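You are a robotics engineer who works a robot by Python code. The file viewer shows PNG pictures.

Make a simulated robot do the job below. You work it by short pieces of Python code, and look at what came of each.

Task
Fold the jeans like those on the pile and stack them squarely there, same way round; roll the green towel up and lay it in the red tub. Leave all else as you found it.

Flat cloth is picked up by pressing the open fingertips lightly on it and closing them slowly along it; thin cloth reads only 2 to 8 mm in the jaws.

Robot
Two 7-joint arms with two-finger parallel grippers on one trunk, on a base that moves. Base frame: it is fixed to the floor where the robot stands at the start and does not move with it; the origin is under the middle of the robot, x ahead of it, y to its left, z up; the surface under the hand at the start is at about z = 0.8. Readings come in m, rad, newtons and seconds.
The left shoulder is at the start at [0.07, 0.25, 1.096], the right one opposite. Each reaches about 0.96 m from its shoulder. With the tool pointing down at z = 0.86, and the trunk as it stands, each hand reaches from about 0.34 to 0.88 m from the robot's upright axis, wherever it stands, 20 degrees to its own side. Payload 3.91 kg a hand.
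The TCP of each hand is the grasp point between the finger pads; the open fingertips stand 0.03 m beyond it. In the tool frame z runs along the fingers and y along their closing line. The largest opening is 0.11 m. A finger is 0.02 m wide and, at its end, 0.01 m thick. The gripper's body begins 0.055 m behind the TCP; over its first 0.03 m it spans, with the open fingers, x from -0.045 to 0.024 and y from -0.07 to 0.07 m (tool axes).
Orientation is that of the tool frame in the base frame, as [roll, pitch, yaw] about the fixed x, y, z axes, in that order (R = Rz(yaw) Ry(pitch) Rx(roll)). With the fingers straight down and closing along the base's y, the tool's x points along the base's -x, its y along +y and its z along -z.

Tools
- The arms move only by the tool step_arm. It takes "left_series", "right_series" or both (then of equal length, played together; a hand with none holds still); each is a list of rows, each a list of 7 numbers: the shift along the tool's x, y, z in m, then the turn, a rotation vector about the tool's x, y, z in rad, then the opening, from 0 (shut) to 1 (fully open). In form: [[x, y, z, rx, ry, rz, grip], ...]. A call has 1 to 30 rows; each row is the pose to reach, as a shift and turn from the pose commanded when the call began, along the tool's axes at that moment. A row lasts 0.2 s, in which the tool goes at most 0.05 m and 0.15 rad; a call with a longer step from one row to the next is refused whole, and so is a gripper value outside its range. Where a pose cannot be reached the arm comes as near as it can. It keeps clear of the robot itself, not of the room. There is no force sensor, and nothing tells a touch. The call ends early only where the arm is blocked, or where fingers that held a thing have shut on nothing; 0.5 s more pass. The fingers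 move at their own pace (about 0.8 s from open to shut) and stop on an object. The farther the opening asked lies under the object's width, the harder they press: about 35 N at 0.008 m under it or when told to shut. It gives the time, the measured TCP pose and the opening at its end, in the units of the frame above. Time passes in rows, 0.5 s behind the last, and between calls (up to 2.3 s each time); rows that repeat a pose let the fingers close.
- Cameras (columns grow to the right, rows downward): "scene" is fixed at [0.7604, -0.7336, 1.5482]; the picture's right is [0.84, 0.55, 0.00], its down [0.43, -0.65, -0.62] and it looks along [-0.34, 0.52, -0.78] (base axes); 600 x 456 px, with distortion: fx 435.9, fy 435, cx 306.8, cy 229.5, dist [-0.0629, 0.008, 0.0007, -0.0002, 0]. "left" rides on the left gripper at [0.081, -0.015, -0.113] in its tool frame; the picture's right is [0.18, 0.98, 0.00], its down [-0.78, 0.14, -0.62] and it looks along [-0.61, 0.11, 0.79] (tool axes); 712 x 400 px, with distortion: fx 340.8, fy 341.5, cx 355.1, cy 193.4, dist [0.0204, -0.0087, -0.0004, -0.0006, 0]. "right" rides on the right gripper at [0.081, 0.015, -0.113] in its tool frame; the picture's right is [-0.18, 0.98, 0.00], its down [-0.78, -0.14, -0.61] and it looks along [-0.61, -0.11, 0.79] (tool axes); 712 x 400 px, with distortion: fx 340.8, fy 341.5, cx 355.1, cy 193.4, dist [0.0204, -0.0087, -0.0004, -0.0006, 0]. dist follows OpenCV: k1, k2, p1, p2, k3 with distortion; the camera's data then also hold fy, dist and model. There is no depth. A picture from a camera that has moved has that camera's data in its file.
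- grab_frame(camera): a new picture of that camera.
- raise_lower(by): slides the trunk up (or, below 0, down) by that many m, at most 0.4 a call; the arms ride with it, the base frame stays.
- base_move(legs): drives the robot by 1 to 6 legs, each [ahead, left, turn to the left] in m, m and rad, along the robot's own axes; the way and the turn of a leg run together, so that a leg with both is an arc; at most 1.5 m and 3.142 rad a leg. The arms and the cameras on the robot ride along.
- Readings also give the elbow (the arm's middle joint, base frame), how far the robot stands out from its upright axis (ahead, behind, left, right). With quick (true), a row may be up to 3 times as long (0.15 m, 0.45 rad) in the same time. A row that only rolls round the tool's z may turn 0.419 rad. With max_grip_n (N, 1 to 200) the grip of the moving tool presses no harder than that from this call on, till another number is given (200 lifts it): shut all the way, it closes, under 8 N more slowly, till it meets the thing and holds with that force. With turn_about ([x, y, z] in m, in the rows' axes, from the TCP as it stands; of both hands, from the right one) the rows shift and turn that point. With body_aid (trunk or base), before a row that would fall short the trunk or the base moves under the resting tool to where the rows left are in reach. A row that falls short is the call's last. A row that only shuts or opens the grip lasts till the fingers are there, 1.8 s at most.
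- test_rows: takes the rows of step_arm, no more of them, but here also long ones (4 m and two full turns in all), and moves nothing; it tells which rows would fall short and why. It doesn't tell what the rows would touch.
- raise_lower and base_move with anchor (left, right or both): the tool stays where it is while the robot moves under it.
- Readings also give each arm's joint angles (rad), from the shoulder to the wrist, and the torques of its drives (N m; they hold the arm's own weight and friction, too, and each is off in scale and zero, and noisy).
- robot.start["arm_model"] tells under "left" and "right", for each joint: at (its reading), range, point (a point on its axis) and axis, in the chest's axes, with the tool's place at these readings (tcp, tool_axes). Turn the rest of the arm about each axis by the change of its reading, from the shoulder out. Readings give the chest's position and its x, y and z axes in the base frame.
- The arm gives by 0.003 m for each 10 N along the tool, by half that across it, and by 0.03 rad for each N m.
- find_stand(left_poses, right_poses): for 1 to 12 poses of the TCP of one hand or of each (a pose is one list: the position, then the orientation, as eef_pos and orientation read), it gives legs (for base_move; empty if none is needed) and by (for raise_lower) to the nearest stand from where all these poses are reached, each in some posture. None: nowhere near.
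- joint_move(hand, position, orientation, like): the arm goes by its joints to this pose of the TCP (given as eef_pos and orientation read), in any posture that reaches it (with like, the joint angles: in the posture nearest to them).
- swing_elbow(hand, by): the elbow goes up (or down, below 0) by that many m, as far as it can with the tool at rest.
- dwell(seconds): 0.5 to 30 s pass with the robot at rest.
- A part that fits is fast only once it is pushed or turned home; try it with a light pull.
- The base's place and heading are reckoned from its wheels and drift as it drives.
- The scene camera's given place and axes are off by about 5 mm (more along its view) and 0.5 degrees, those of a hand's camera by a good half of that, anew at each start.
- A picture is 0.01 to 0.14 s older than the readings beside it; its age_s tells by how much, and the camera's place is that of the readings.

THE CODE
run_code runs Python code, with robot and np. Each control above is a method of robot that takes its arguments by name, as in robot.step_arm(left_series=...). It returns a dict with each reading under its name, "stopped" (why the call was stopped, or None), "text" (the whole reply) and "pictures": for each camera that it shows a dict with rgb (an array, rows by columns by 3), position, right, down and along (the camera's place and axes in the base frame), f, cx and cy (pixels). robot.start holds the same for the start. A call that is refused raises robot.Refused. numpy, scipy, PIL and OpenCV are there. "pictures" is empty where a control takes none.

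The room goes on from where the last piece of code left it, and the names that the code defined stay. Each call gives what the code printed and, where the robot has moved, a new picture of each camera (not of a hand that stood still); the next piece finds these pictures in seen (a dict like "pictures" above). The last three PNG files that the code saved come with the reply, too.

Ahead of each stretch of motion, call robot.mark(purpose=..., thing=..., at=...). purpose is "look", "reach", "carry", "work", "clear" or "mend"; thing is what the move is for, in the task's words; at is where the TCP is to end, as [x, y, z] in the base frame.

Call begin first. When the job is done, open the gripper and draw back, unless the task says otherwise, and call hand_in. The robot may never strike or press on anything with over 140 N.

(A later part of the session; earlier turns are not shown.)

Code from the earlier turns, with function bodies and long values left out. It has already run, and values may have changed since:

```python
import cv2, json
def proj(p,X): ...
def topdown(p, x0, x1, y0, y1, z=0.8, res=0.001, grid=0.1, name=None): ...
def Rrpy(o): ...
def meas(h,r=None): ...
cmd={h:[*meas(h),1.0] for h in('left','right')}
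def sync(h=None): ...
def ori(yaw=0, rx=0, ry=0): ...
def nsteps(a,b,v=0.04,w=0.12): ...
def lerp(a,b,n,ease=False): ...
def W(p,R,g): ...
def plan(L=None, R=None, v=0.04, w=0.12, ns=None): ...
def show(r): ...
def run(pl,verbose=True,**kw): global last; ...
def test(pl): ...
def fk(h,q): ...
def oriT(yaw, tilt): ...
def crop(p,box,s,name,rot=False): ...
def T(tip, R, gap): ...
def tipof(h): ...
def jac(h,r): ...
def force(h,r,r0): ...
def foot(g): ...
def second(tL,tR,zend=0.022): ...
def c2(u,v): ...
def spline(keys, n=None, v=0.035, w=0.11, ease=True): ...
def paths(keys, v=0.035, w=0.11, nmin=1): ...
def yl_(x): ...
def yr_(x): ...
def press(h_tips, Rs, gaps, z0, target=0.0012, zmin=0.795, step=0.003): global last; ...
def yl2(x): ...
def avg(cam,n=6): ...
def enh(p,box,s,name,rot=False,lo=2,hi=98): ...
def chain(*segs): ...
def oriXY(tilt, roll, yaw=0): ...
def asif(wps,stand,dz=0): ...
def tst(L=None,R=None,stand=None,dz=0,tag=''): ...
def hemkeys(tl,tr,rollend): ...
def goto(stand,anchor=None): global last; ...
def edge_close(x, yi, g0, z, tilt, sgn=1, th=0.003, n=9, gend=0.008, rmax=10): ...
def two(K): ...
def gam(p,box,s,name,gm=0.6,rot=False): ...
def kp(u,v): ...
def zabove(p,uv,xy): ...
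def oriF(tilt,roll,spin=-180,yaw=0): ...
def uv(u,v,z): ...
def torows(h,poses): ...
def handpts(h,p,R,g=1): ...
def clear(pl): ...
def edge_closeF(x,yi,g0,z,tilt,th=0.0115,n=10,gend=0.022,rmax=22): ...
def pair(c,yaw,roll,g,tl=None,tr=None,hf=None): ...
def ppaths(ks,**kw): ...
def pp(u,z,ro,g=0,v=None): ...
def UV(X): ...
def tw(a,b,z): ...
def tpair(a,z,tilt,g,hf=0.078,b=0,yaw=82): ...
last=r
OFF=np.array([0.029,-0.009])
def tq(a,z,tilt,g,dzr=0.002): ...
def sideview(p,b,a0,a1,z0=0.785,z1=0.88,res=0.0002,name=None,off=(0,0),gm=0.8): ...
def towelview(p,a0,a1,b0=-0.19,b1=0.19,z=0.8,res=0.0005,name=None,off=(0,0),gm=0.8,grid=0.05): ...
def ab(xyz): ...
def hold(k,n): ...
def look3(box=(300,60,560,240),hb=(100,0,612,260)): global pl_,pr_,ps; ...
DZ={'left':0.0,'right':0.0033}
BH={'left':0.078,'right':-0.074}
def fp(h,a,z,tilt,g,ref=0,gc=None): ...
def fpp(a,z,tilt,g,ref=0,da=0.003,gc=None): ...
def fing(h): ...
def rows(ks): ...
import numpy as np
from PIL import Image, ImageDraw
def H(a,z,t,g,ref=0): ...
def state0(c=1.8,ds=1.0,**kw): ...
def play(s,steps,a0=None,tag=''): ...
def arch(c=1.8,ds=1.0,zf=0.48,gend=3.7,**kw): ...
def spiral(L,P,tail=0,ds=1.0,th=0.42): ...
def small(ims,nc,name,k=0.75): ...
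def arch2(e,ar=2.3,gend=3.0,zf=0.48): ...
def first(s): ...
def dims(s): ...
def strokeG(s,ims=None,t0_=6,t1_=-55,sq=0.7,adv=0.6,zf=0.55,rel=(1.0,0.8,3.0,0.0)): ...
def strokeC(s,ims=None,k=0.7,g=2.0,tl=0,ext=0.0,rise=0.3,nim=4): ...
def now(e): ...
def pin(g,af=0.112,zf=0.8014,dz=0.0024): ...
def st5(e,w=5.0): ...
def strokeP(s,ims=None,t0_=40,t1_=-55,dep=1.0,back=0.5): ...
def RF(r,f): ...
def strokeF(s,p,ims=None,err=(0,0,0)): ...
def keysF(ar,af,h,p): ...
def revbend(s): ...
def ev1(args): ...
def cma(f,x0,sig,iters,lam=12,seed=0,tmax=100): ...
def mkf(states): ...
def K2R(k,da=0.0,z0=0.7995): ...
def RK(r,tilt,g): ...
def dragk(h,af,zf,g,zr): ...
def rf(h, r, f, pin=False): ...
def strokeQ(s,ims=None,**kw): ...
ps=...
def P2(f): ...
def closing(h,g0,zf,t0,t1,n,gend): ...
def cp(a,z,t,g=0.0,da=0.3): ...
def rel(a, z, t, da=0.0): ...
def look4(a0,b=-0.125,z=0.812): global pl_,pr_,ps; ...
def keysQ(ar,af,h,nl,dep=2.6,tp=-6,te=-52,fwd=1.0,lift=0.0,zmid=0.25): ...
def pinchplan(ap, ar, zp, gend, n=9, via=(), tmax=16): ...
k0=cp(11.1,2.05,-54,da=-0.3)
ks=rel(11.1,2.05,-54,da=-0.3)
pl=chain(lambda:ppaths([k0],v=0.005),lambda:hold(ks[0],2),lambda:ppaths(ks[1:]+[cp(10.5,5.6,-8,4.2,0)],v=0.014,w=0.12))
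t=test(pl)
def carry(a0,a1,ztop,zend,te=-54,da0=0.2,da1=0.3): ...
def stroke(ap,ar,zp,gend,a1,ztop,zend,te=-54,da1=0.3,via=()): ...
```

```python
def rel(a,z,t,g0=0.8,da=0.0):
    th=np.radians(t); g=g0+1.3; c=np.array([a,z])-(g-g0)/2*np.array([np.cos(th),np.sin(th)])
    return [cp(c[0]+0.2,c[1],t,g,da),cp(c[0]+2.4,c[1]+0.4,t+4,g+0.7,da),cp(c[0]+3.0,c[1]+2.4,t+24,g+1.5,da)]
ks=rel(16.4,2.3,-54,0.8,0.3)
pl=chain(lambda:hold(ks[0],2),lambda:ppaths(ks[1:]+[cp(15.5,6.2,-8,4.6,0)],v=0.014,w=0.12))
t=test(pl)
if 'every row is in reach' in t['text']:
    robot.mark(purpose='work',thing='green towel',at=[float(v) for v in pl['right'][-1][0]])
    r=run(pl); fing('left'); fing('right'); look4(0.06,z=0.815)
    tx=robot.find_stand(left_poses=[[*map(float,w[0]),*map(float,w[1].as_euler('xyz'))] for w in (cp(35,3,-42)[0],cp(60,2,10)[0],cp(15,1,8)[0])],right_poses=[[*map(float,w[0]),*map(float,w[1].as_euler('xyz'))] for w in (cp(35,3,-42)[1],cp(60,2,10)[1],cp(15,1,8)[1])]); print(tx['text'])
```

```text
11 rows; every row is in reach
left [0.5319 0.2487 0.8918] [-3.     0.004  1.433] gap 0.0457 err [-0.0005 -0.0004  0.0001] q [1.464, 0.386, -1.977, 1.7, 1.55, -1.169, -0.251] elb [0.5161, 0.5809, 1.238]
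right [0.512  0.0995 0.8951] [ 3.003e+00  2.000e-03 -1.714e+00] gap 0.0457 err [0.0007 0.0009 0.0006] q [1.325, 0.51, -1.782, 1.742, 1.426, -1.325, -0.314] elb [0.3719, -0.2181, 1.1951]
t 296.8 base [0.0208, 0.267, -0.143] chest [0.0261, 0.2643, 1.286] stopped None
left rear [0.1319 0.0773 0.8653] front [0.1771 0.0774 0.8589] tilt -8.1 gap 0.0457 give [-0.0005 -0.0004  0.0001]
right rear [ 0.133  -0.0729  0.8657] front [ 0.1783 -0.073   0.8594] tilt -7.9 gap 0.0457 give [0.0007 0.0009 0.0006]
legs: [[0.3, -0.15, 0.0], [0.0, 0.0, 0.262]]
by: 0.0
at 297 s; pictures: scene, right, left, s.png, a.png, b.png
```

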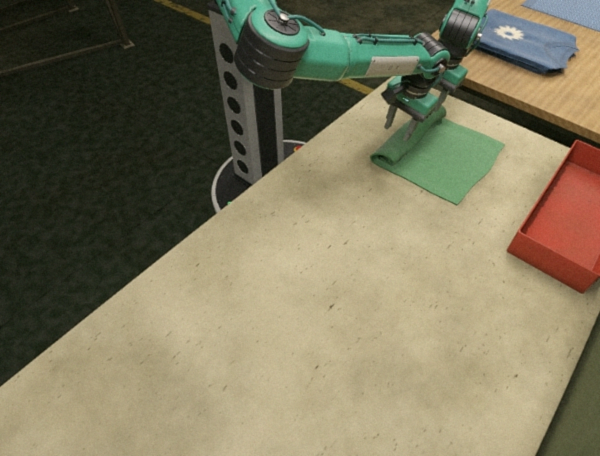

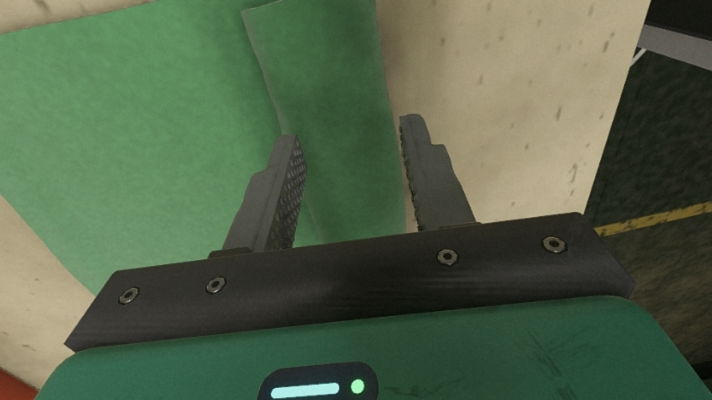

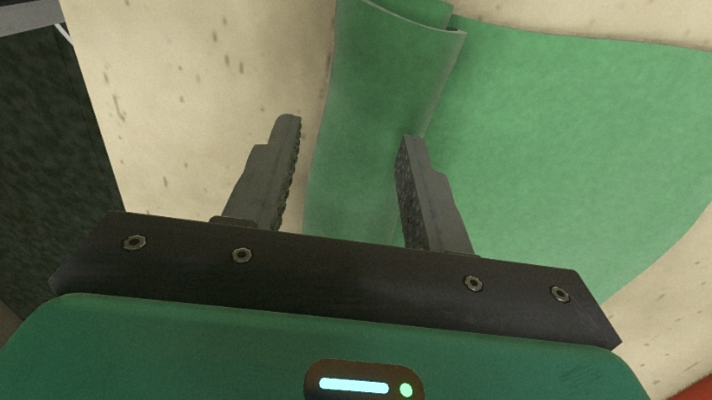

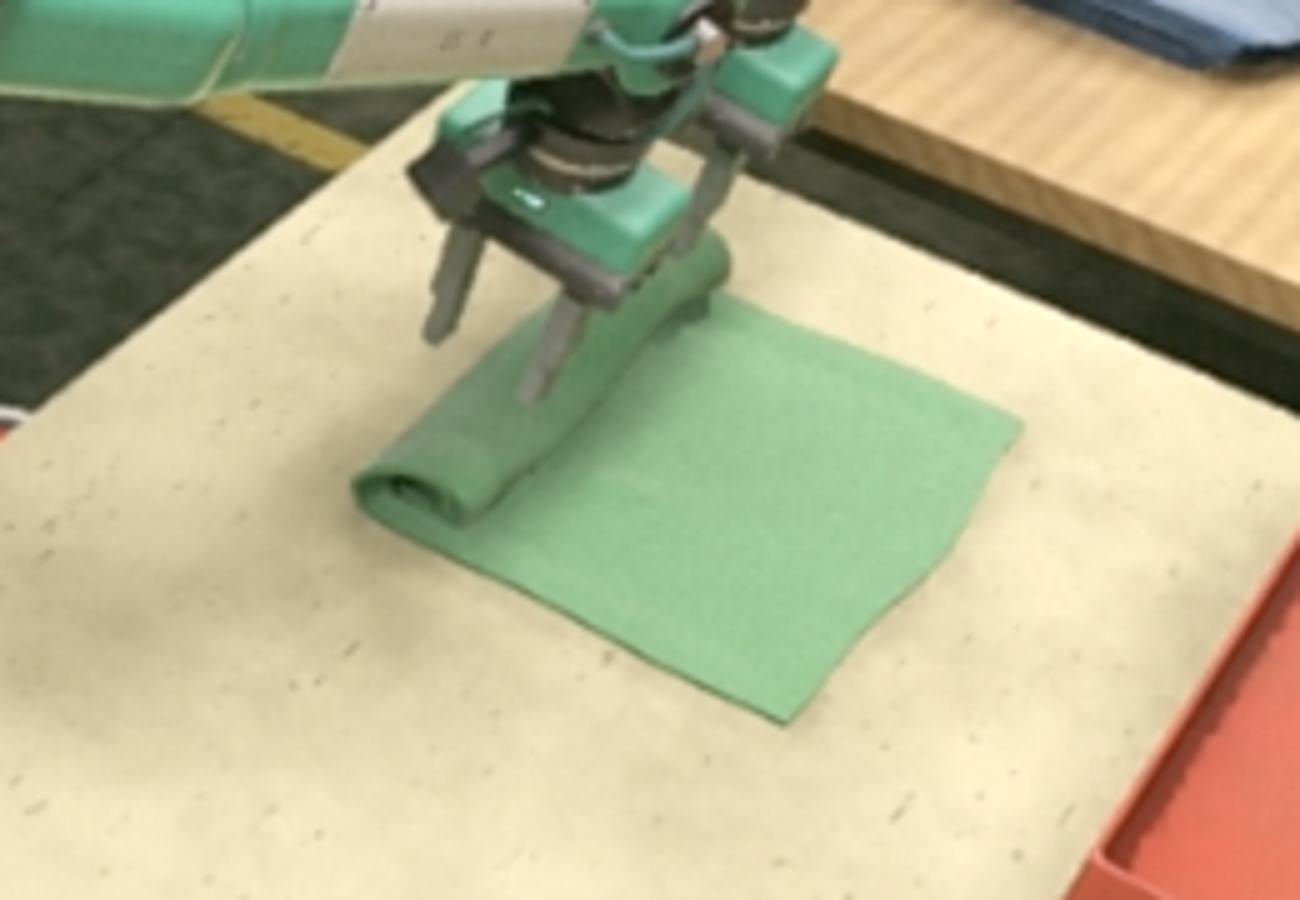

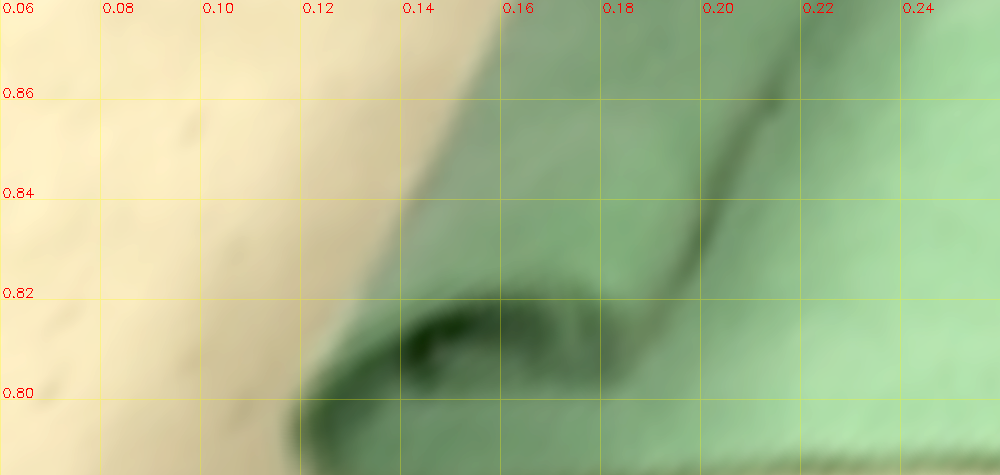

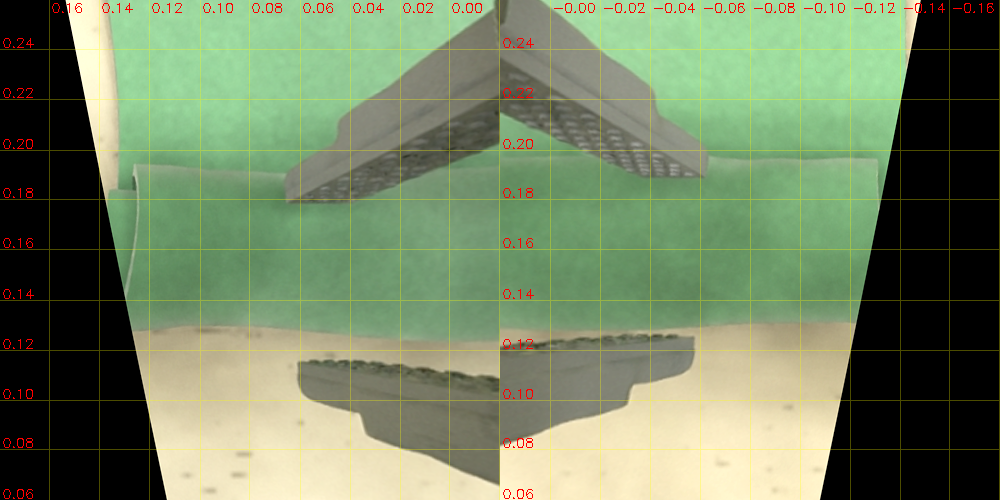

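```python
here=(tuple(cmd['left']),tuple(cmd['right']))
for stand in ((0.15,0.155,-5),(0.14,0.165,-5),(0.15,0.155,0),(0.16,0.145,0)):
    print('--',stand, 'leg',round(np.hypot(0.394-stand[0],0.386-stand[1]),3))
    seqs={'s1':[cp(15.5,6.2,-8,4.6),cp(14.5,0.8,14,4.6),cp(16.2,1.5,10),cp(19,4.5,-25),cp(23,2.6,-54),cp(26,5,-30,3)],
          's3':[cp(22,6,-8,4),cp(29.5,1.5,10),cp(33,5,-25),cp(36.5,3,-50),cp(39.5,5,-30,3)],
          'tub':[cp(36,6,0,9),cp(36,1,0,9),cp(40,11,5),cp(60,11,10),cp(60,1.5,8),cp(60,12,10,9)]}
    for n,sq in seqs.items():
        A={'left_series':torows('left',asif([k[0] for k in sq],stand)),'right_series':torows('right',asif([k[1] for k in sq],stand))}
        print(n,robot.test_rows(**A)['text'][:330].replace('\n',' '))
```

```text
-- (0.15, 0.155, -5) leg 0.336
s1 every row is in reach
s3 every row is in reach
tub right hand would fall short: row 5 (row 5: the arm is stretched; short by 0.009 m and 0.0 rad; another posture of the arm reaches the last pose; with body_aid the robot looks for a place from which the rows are in reach)
-- (0.14, 0.165, -5) leg 0.337
s1 every row is in reach
s3 right hand would fall short: row 5 (row 5: joint 4 at its end (1 is at the shoulder); short by 0.032 m and 0.314 rad; another posture of the arm reaches the last pose; with body_aid the robot looks for a place from which the rows are in reach)
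tub left hand would fall short: row 5 (row 5: joint 4 at its end (1 is at the shoulder); short by 0.012 m and 0.0 rad; another posture of the arm reaches the last pose; with body_aid the robot looks for a place from which the rows are in reach) right hand would fall short: row 5 (row 5: joint 4 at its end (1 is at the shoulder); sho
-- (0.15, 0.155, 0) leg 0.336
s1 every row is in reach
s3 every row is in reach
tub left hand would fall short: row 5, 6 (row 5: the arm is stretched; short by 0.042 m and 0.017 rad; another posture of the arm reaches the last pose; with body_aid the robot looks for a place from which the rows are in reach)
-- (0.16, 0.145, 0) leg 0.336
s1 every row is in reach
s3 every row is in reach
tub left hand would fall short: row 5 (row 5: the arm is stretched; short by 0.009 m and 0.0 rad; another posture of the arm reaches the last pose; with body_aid the robot looks for a place from which the rows are in reach)
at 297 s; pictures: scene
```

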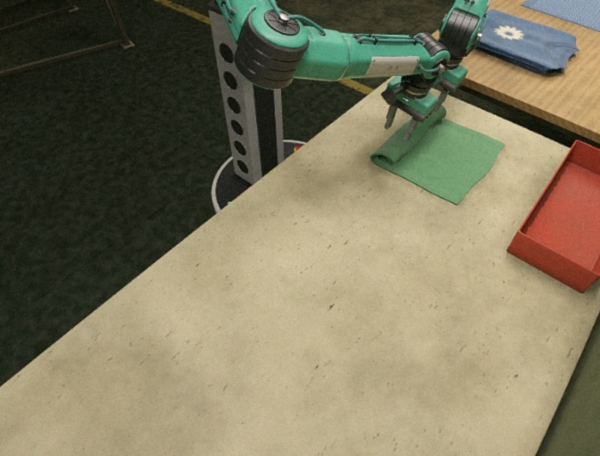

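```python
im=cv2.resize(ps['rgb'],None,fx=3,fy=3,interpolation=cv2.INTER_CUBIC); im=np.ascontiguousarray((255*(im/255.)**0.6).astype(np.uint8))
bx,by,bh=last['robot x, y, heading']; c0=np.array([bx,by])-OFF[:2]; f=np.array([np.cos(bh),np.sin(bh)]); l=np.array([-f[1],f[0]])
for d,col in((0,(255,0,0)),(0.05,(255,255,0)),(0.10,(0,255,255)),(0.16,(255,0,255))):
    P=np.array([[*(c0+d*f-0.05*l),z] for z in np.linspace(0.2,1.0,9)]); uv=proj(ps,P)*3
    cv2.polylines(im,[uv.round().astype(np.int32)],False,col,1)
Image.fromarray(im[0:720,500:1200]).save('a.png')
for stand,dz in (((0.155,0.15,-3),-0.07),((0.15,0.155,-4),-0.07),((0.135,0.17,-5),-0.1)):
    print('--',stand,dz)
    for n,sq in seqs.items():
        A={'left_series':torows('left',asif([k[0] for k in sq],stand,dz)),'right_series':torows('right',asif([k[1] for k in sq],stand,dz))}
        print(n,robot.test_rows(**A)['text'][:330].replace('\n',' '))
```

```text
-- (0.155, 0.15, -3) -0.07
s1 every row is in reach
s3 every row is in reach
tub every row is in reach
-- (0.15, 0.155, -4) -0.07
s1 every row is in reach
s3 every row is in reach
tub every row is in reach
-- (0.135, 0.17, -5) -0.1
s1 every row is in reach
s3 every row is in reach
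tub every row is in reach
at 297 s; pictures: scene, a.png
```

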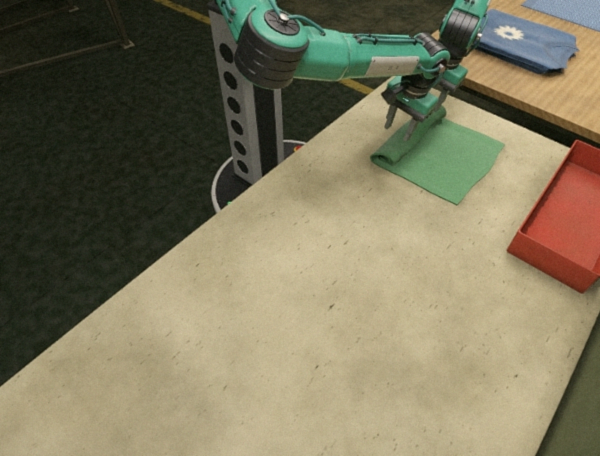

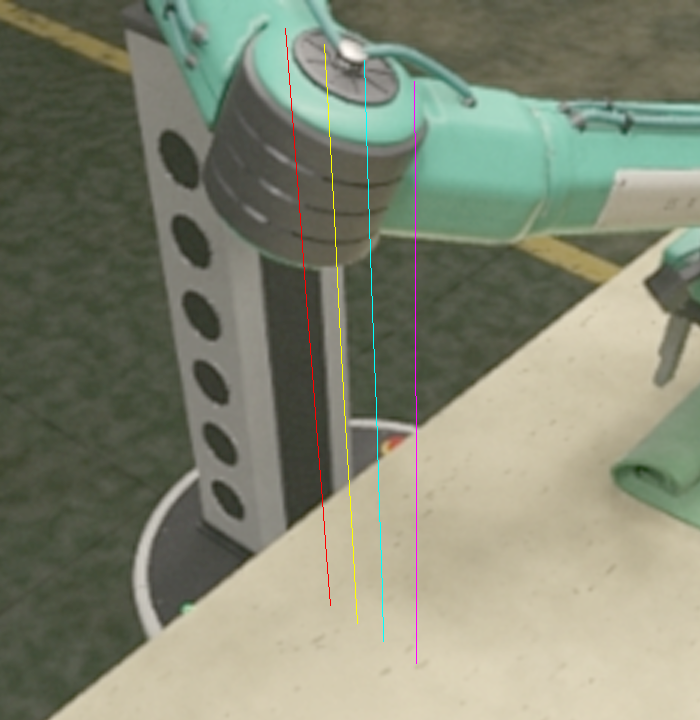

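```python
robot.mark(purpose='reach',thing='green towel',at=[float(v) for v in cmd['right'][0]])
r=goto((0.14,0.165,-5),anchor='both')
if not r['stopped']:
    r=robot.raise_lower(by=-0.09,anchor='both'); last=r; sync(); show(r)
fing('left'); fing('right'); look4(0.06,z=0.815)
```

```text
left [0.5354 0.2453 0.8912] [-3.002  0.005  1.43 ] gap 0.0457 err [0. 0. 0.] q [1.468, 0.579, -2.082, 2.115, 1.325, -1.14, -0.035] elb [0.5951, 0.575, 1.2409]
right [0.5143 0.0958 0.8956] [ 3.005e+00  2.000e-03 -1.716e+00] gap 0.0457 err [0. 0. 0.] q [1.253, 0.414, -1.819, 2.028, 1.271, -1.354, 0.147] elb [0.529, -0.27, 1.1649]
t 300.5 base [0.1455, 0.1638, -0.091] chest [0.148, 0.1605, 1.2861] stopped None
left [0.5353 0.2456 0.8915] [-3.002  0.007  1.431] gap 0.0457 err [0. 0. 0.] q [1.623, 0.627, -1.988, 2.227, 1.506, -1.236, -0.04] elb [0.5892, 0.5912, 1.206]
right [0.5146 0.0959 0.8967] [ 3.003e+00  2.000e-03 -1.714e+00] gap 0.0457 err [0. 0. 0.] q [1.382, 0.431, -1.703, 2.131, 1.442, -1.456, 0.19] elb [0.5391, -0.2769, 1.123]
t 302.6 base [0.1454, 0.1639, -0.091] chest [0.1475, 0.161, 1.1959] stopped None
left rear [0.1357 0.0747 0.865 ] front [0.181  0.0747 0.8586] tilt -8.0 gap 0.0457 give [0. 0. 0.]
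right rear [ 0.1361 -0.0761  0.8673] front [ 0.1813 -0.0762  0.861 ] tilt -7.9 gap 0.0457 give [0. 0. 0.]
at 303 s; pictures: scene, right, left, s.png, a.png, b.png
```

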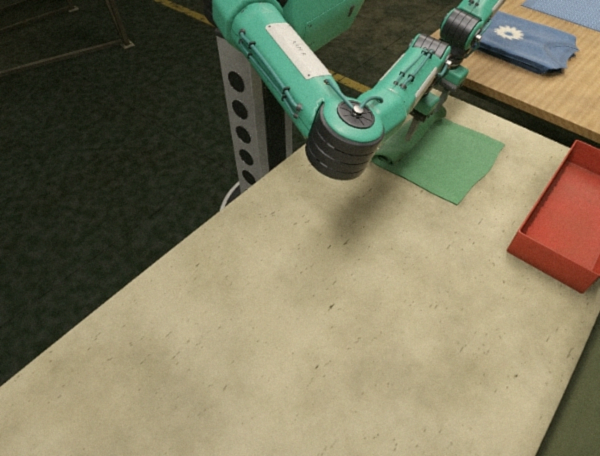

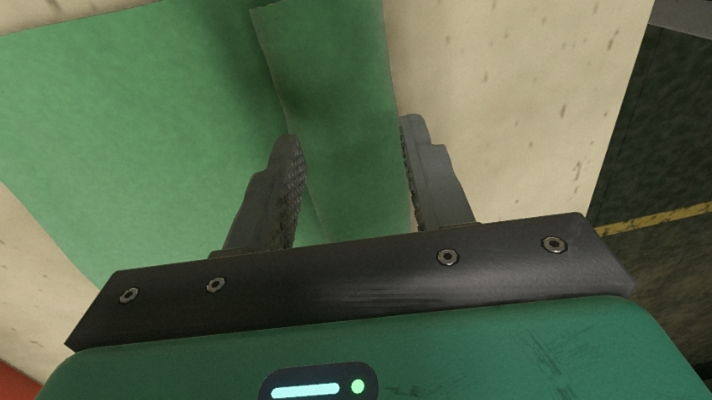

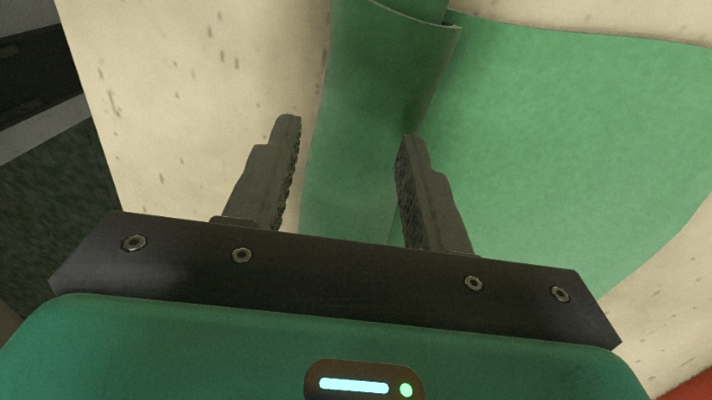

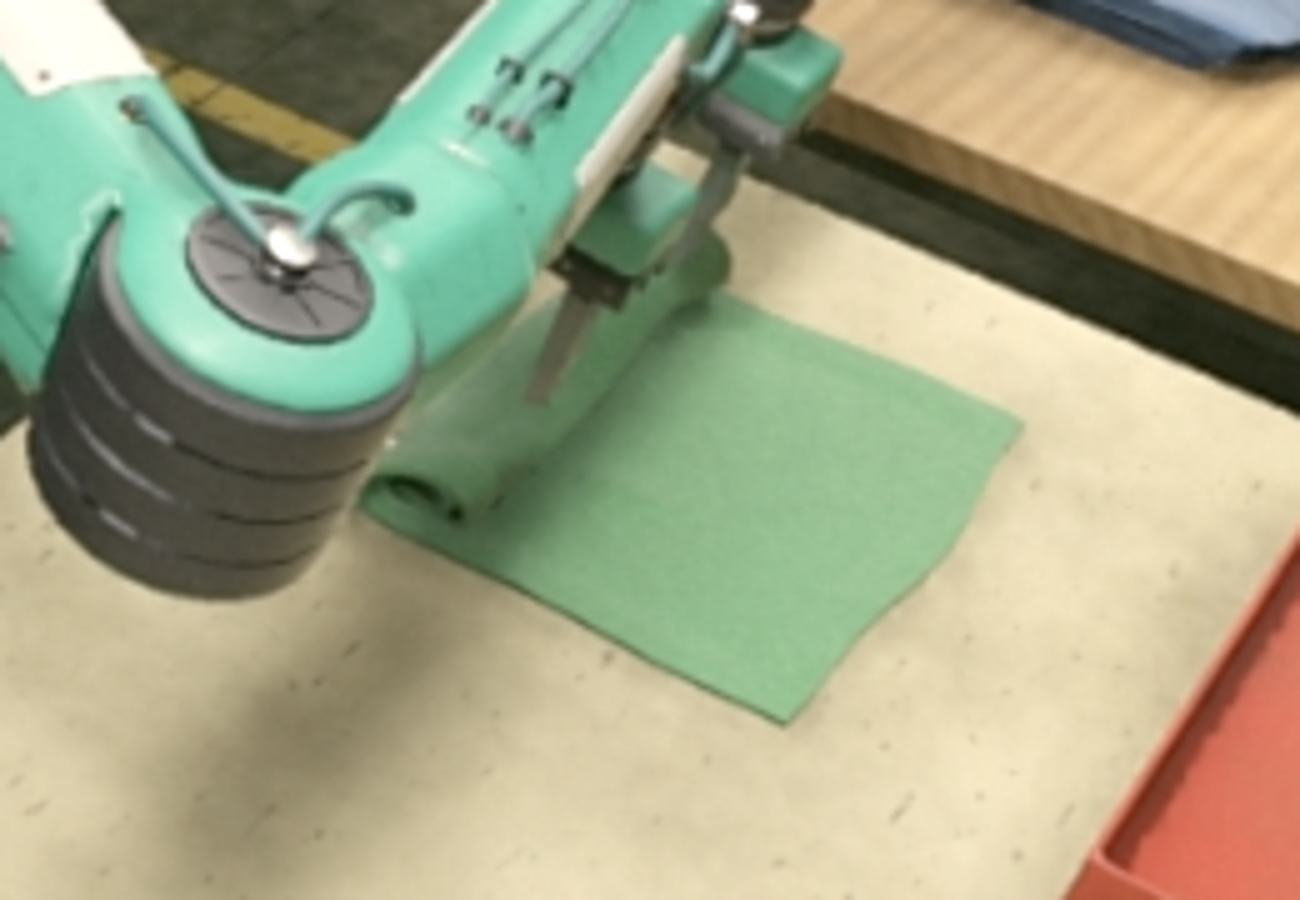

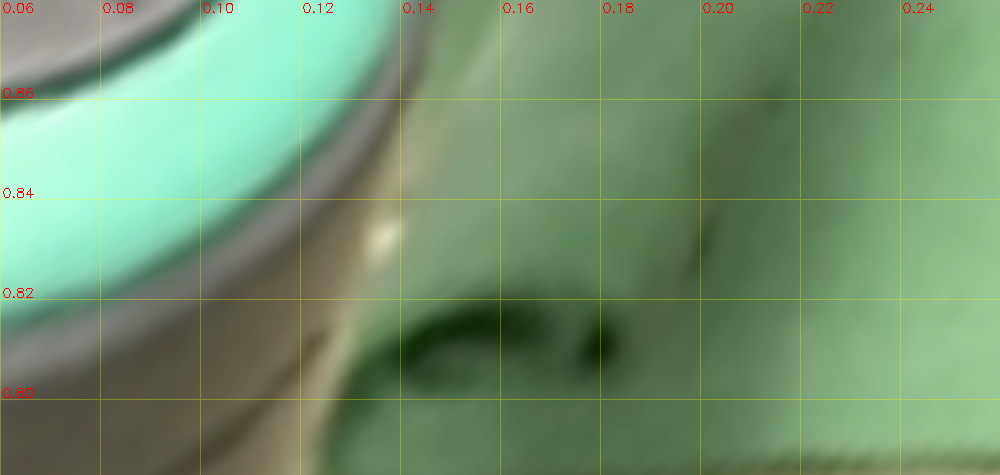

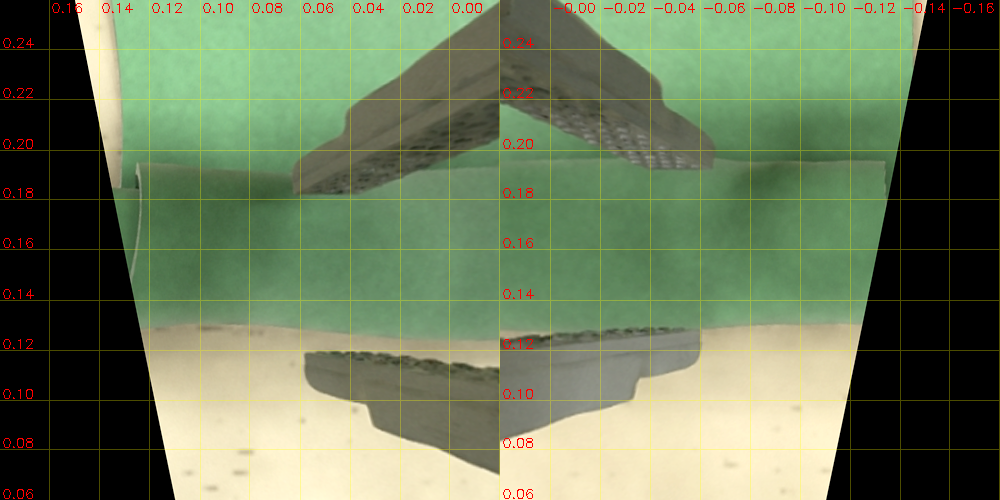

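```python
BH['left']=0.076; BH['right']=-0.076
stroke({'left':16.8,'right':16.4},{'left':12.3,'right':11.8},1.6,1.1,22.9,4.9,2.6,te=-52,da1=0.1)
look3(hb=(130,0,590,270))
```

```text
30 rows; every row is in reach
left rear [0.1577 0.0756 0.8161] front [0.1663 0.0756 0.8172] tilt 7.3 gap 0.0086 give [-0.0009 -0.0004  0.0013]
right rear [ 0.154  -0.0751  0.8149] front [ 0.1622 -0.0751  0.8159] tilt 7.0 gap 0.0083 give [-0.0005  0.0009  0.0001]
left [0.6239 0.2341 0.844 ] [-2.235  0.005  1.437] gap 0.0083 err [-0.0003 -0.0001 -0.0005] q [1.403, 0.408, -1.939, 1.419, 2.211, -1.669, -0.695] elb [0.6151, 0.511, 1.1269]
right [0.6039 0.0843 0.8469] [ 2.234  0.004 -1.716] gap 0.0074 err [-0.0001  0.0007 -0.0004] q [1.218, 0.311, -1.646, 1.363, 2.089, -1.728, -0.456] elb [0.541, -0.231, 1.0611]
t 309.2 base [0.1454, 0.1639, -0.091] chest [0.1486, 0.1609, 1.1962] stopped None
left rear [0.2257 0.0756 0.8288] front [0.2308 0.0756 0.8222] tilt -51.9 gap 0.0083 give [-0.0003 -0.0001 -0.0005]
right rear [ 0.227  -0.0751  0.8285] front [ 0.2315 -0.0751  0.8227] tilt -52.0 gap 0.0074 give [-0.0001  0.0007 -0.0004]
at 309 s; pictures: scene, right, left, s.png, l.png, r.png
```

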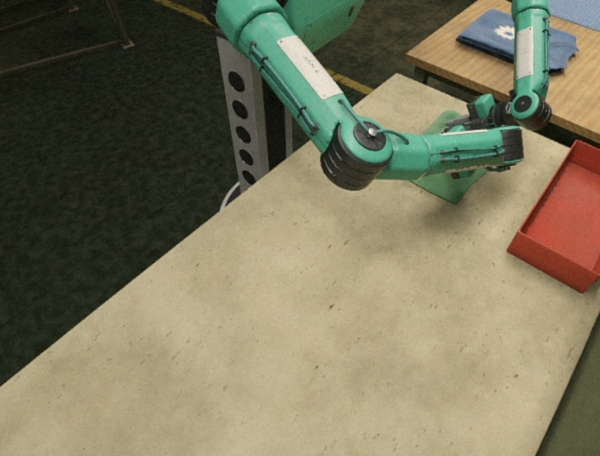

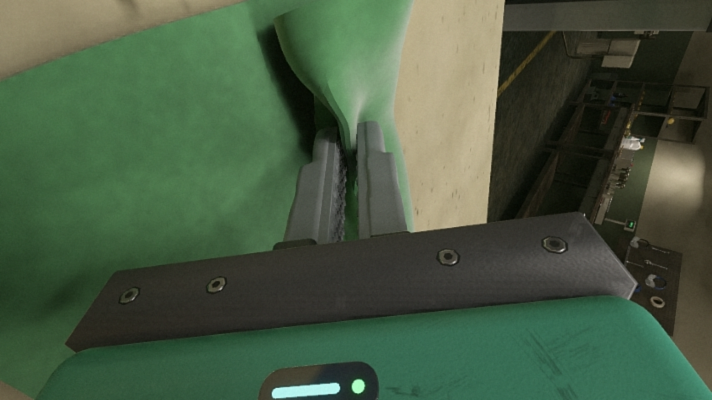

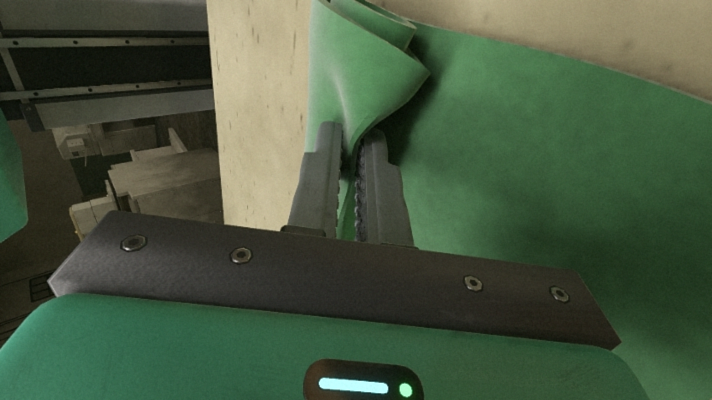

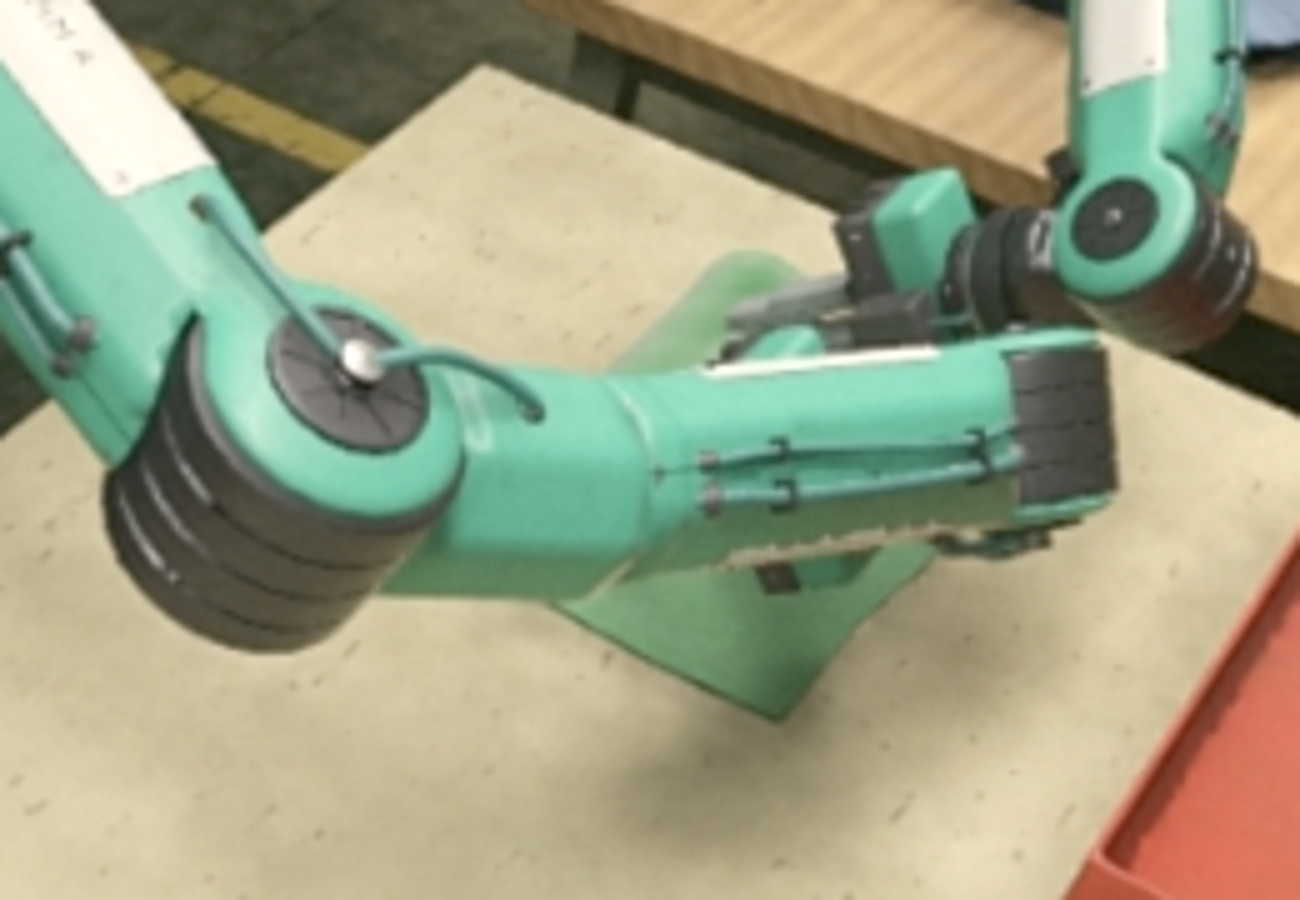

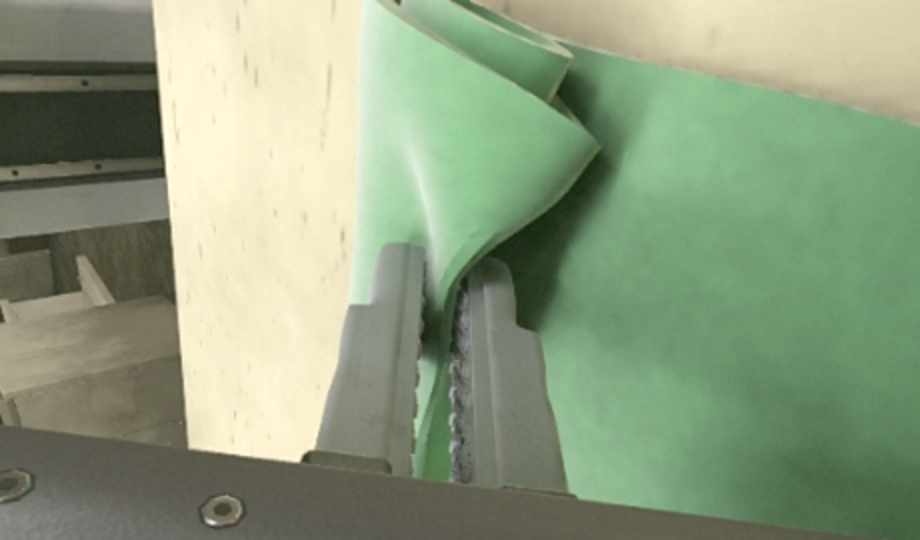

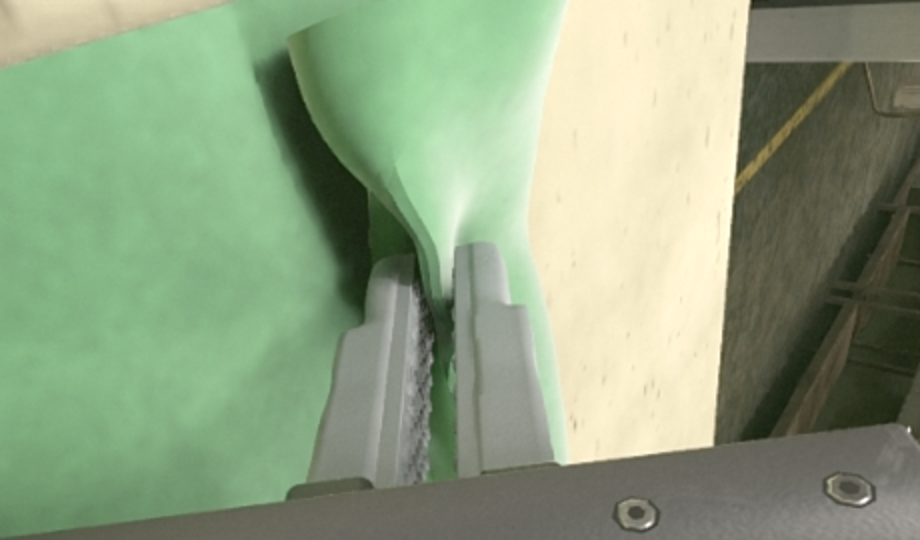

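```python
k0=cp(23.15,2.55,-52,da=0.6)
ks=rel(23.15,2.55,-52,0.8,0.6)
pl=chain(lambda:ppaths([k0],v=0.006),lambda:hold(ks[0],2),lambda:ppaths(ks[1:]+[cp(22.0,6.8,-8,5.0,0)],v=0.014,w=0.12))
t=test(pl)
if 'every row is in reach' in t['text']:
    robot.mark(purpose='work',thing='green towel',at=[float(v) for v in pl['right'][-1][0]])
    r=run(pl); fing('left'); fing('right'); look4(0.13,b=-0.13,z=0.817)
```

```text
13 rows; every row is in reach
left [0.5965 0.2377 0.8982] [-2.998  0.     1.426] gap 0.0502 err [-0.     -0.0004  0.0005] q [1.679, 0.586, -2.009, 2.056, 1.618, -1.22, -0.206] elb [0.596, 0.577, 1.2259]
right [0.5751 0.0882 0.8995] [ 3.005  0.    -1.716] gap 0.0508 err [-0.0003  0.0006 -0.001 ] q [1.433, 0.433, -1.716, 1.979, 1.506, -1.431, 0.03] elb [0.5409, -0.2781, 1.144]
t 312.5 base [0.1454, 0.1639, -0.091] chest [0.1478, 0.161, 1.1971] stopped None
left rear [0.1951 0.0757 0.8721] front [0.2448 0.0755 0.8649] tilt -8.2 gap 0.0502 give [-0.     -0.0004  0.0005]
right rear [ 0.1946 -0.0753  0.8704] front [ 0.2449 -0.0756  0.8635] tilt -7.8 gap 0.0508 give [-0.0003  0.0006 -0.001 ]
at 312 s; pictures: scene, right, left, s.png, a.png, b.png
```

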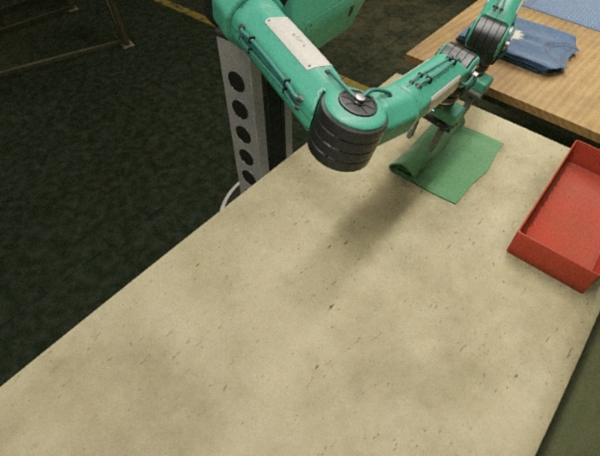

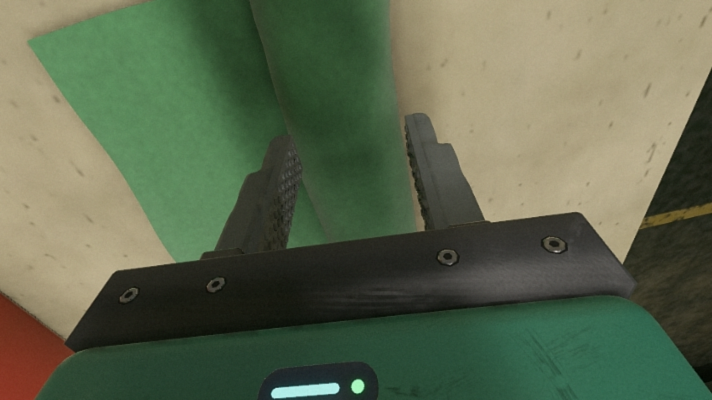

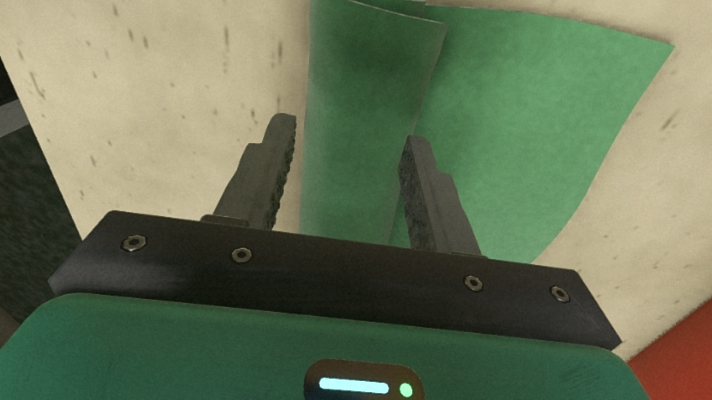

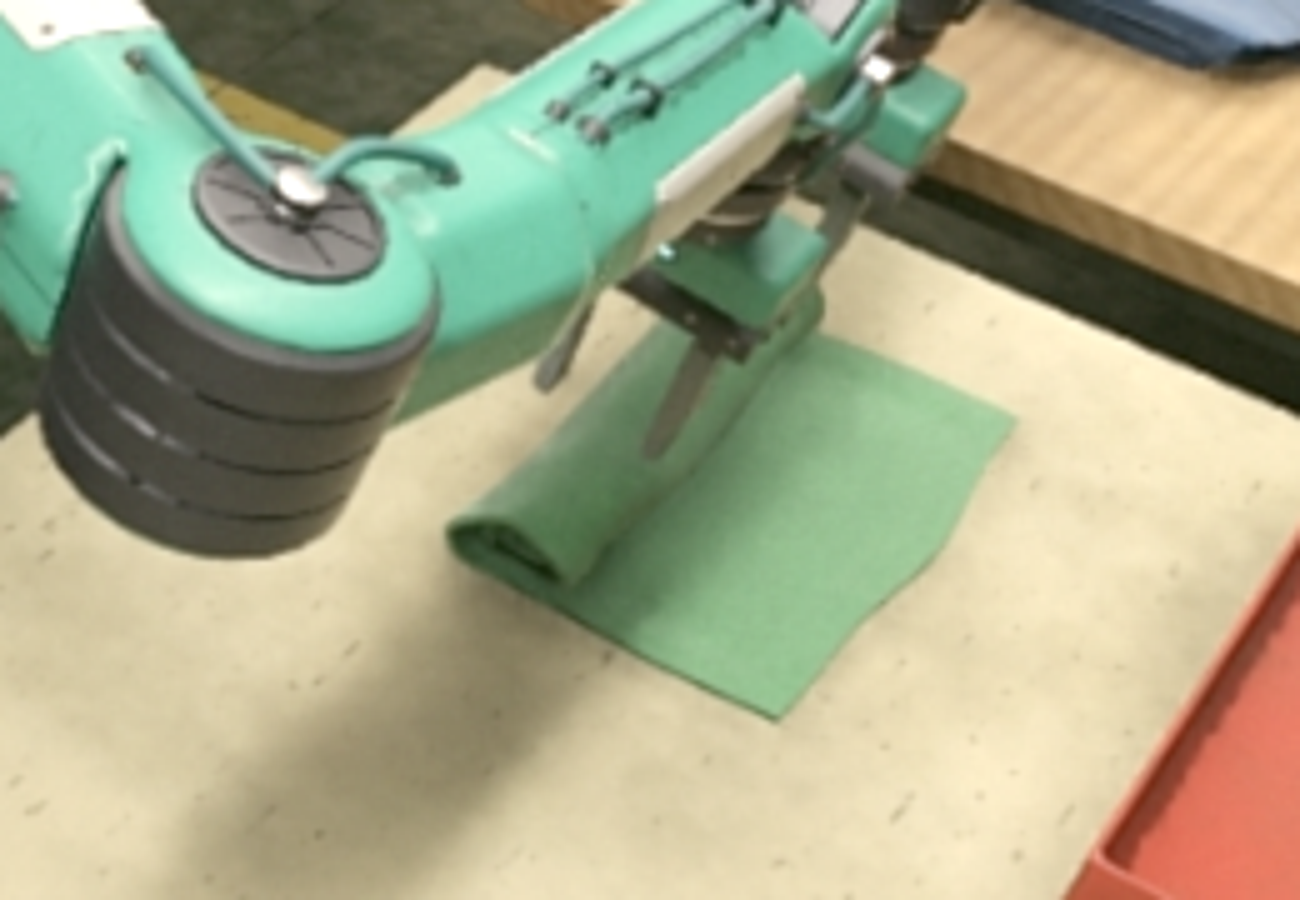

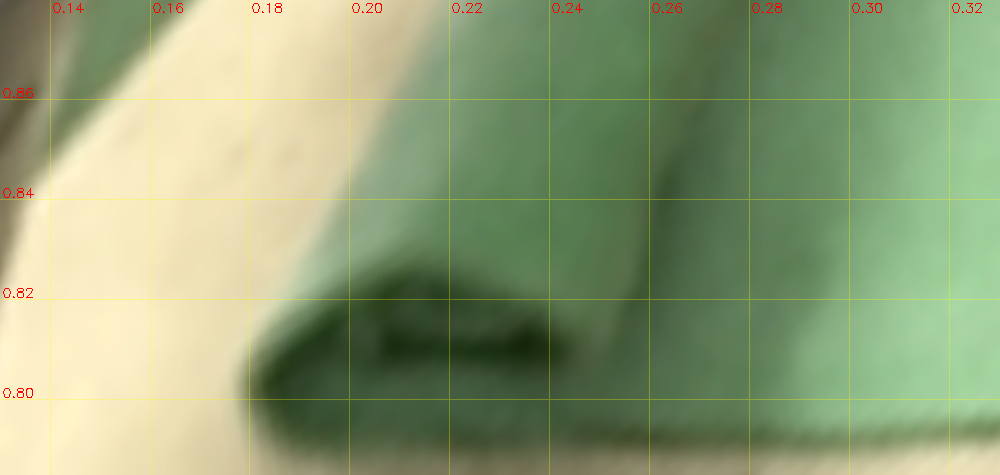

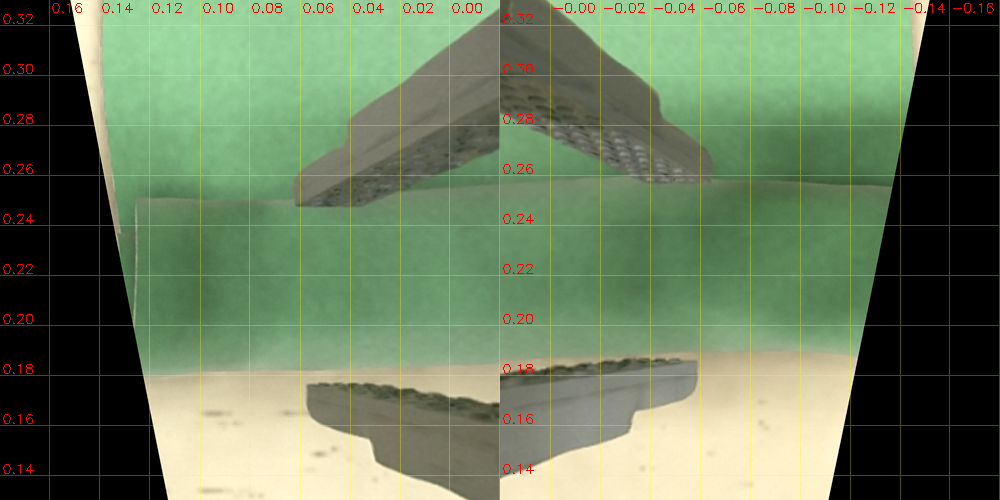

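```python
DZ['right']=0.0018
def finish(a,z,te,da,ahover,zh,gh):
    ks=rel(a,z,te,0.8,da)
    pl=chain(lambda:hold(ks[0],2),lambda:ppaths(ks[1:]+[cp(ahover,zh,-6,gh,0)],v=0.014,w=0.12))
    t=test(pl)
    if 'every row is in reach' in t['text']:
        robot.mark(purpose='work',thing='green towel',at=[float(v) for v in pl['right'][-1][0]])
        r=run(pl); fing('left'); fing('right')
t_before=last['time']
stroke({'left':22.2,'right':22.4},{'left':17.4,'right':17.6},1.85,1.0,29.8,5.3,2.8,te=-52,da1=0.5)
if last['time']>t_before+5 and not last['stopped'] and min(last['left_finger_gap'],last['right_finger_gap'])>0.003:
    pl_=avg('left',3); pr_=avg('right',3)
    held=np.hstack([pl_['rgb'][:270,130:590],pr_['rgb'][:270,130:590]])
    finish(29.8,2.8,-52,0.5,28.5,7.2,5.2)
    look4(0.19,b=-0.135,z=0.819); Image.fromarray(held).save('h.png')
```

```text
32 rows; every row is in reach
Traceback (most recent call last):
  File "code138", line 10, in <module>
    stroke({'left':22.2,'right':22.4},{'left':17.4,'right':17.6},1.85,1.0,29.8,5.3,2.8,te=-52,da1=0.5)
    ~~~~~~^^^^^^^^^^^^^^^^^^^^^^^^^^^^^^^^^^^^^^^^^^^^^^^^^^^^^^^^^^^^^^^^^^^^^^^^^^^^^^^^^^^^^^^^^^^^
  File "code131", line 10, in stroke
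    r=run(pl,verbose=False); fing('left'); fing('right')
  File "code3", line 49, in run
    r=robot.step_arm(**a,**kw); last=r
Refused: row 16 steps farther than a row can; nothing moved
at 312 s; pictures: scene
```

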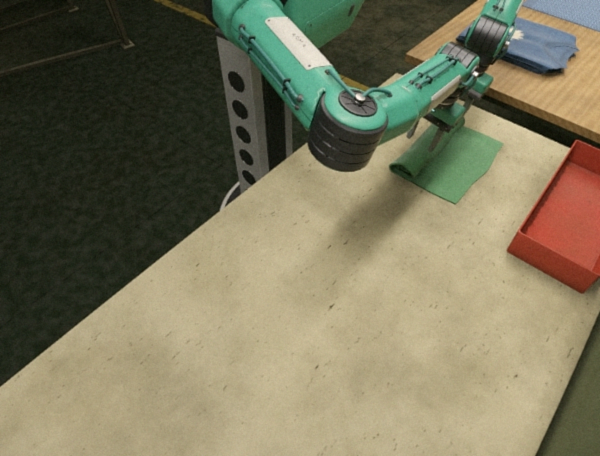

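```python
def pinchplan(ap,ar,zp,gend,n=9,via=(),tend=9):
    up=list(via)+[P2(lambda h:rf(h,(ar[h],zp+1.6),(ap[h],zp+2.4))),P2(lambda h:rf(h,(ar[h],0.25),(ap[h],zp)))]
    def cl(h):
        o=[]; g0=np.hypot(ap[h]-ar[h],zp-0.25); t0=np.degrees(np.arctan2(zp-0.25,ap[h]-ar[h]))
        for s in np.linspace(0,1,n+1)[1:]:
            g=g0*(1-s); ge=max(g,gend); t=t0+(tend-t0)*max(0,(s-0.4)/0.6)
            o.append(fp(h,ap[h]/100,0.8+zp/100,t,ge/100,1,gc=g/100))
        return o+[o[-1]]*2
    return chain(lambda:ppaths(up,v=0.013),lambda:{h:cl(h) for h in('left','right')})
t_before=last['time']
stroke({'left':22.2,'right':22.4},{'left':17.4,'right':17.6},1.85,1.0,29.8,5.3,2.8,te=-52,da1=0.5)
if last['time']>t_before+5 and not last['stopped'] and min(last['left_finger_gap'],last['right_finger_gap'])>0.003:
    pl_=avg('left',3); pr_=avg('right',3)
    held=np.hstack([pl_['rgb'][:270,130:590],pr_['rgb'][:270,130:590]])
    finish(29.8,2.8,-52,0.5,28.5,7.2,5.2)
    look4(0.19,b=-0.135,z=0.819); Image.fromarray(held).save('h.png')
```

```text
32 rows; every row is in reach
left rear [0.2107 0.0753 0.8181] front [0.2218 0.0753 0.8199] tilt 9.5 gap 0.0112 give [-0.0011 -0.0005  0.0013]
right rear [ 0.2121 -0.0751  0.8187] front [ 0.2247 -0.0751  0.8208] tilt 9.6 gap 0.0128 give [-0.0008  0.001   0.002 ]
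left [0.6901 0.2246 0.8464] [-2.241  0.003  1.436] gap 0.0103 err [-0.0005 -0.0003 -0.0001] q [1.419, 0.293, -1.963, 1.141, 2.244, -1.772, -0.836] elb [0.626, 0.4659, 1.13]
right [0.6741 0.0749 0.8478] [ 2.238  0.    -1.711] gap 0.0113 err [-0.0003  0.0012 -0.0005] q [1.262, 0.201, -1.665, 1.063, 2.096, -1.84, -0.625] elb [0.5591, -0.1889, 1.0752]
t 319.4 base [0.1454, 0.1639, -0.091] chest [0.1487, 0.1609, 1.1964] stopped None
left rear [0.292  0.0755 0.8318] front [0.2984 0.0755 0.8237] tilt -51.6 gap 0.0103 give [-0.0005 -0.0003 -0.0001]
right rear [ 0.2967 -0.0748  0.8319] front [ 0.3037 -0.0748  0.823 ] tilt -51.8 gap 0.0113 give [-0.0003  0.0012 -0.0005]
12 rows; every row is in reach
left [0.6591 0.2283 0.9024] [-3.039e+00 -3.000e-03  1.428e+00] gap 0.0524 err [-0.0008 -0.0009  0.0006] q [1.721, 0.534, -2.033, 1.892, 1.677, -1.199, -0.333] elb [0.6031, 0.5582, 1.24]
right [0.6388 0.0789 0.903 ] [ 3.039e+00  2.000e-03 -1.714e+00] gap 0.0518 err [ 0.0001  0.0002 -0.0006] q [1.494, 0.417, -1.744, 1.822, 1.55, -1.4, -0.117] elb [0.547, -0.2719, 1.163]
t 322.9 base [0.1454, 0.1639, -0.091] chest [0.1481, 0.1609, 1.1952] stopped None
left rear [0.2584 0.0752 0.8752] front [0.3105 0.075  0.8699] tilt -5.9 gap 0.0524 give [-0.0008 -0.0009  0.0006]
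right rear [ 0.2594 -0.0756  0.874 ] front [ 0.3109 -0.0758  0.8687] tilt -5.9 gap 0.0518 give [ 0.0001  0.0002 -0.0006]
at 323 s; pictures: scene, right, left, a.png, b.png, h.png
```

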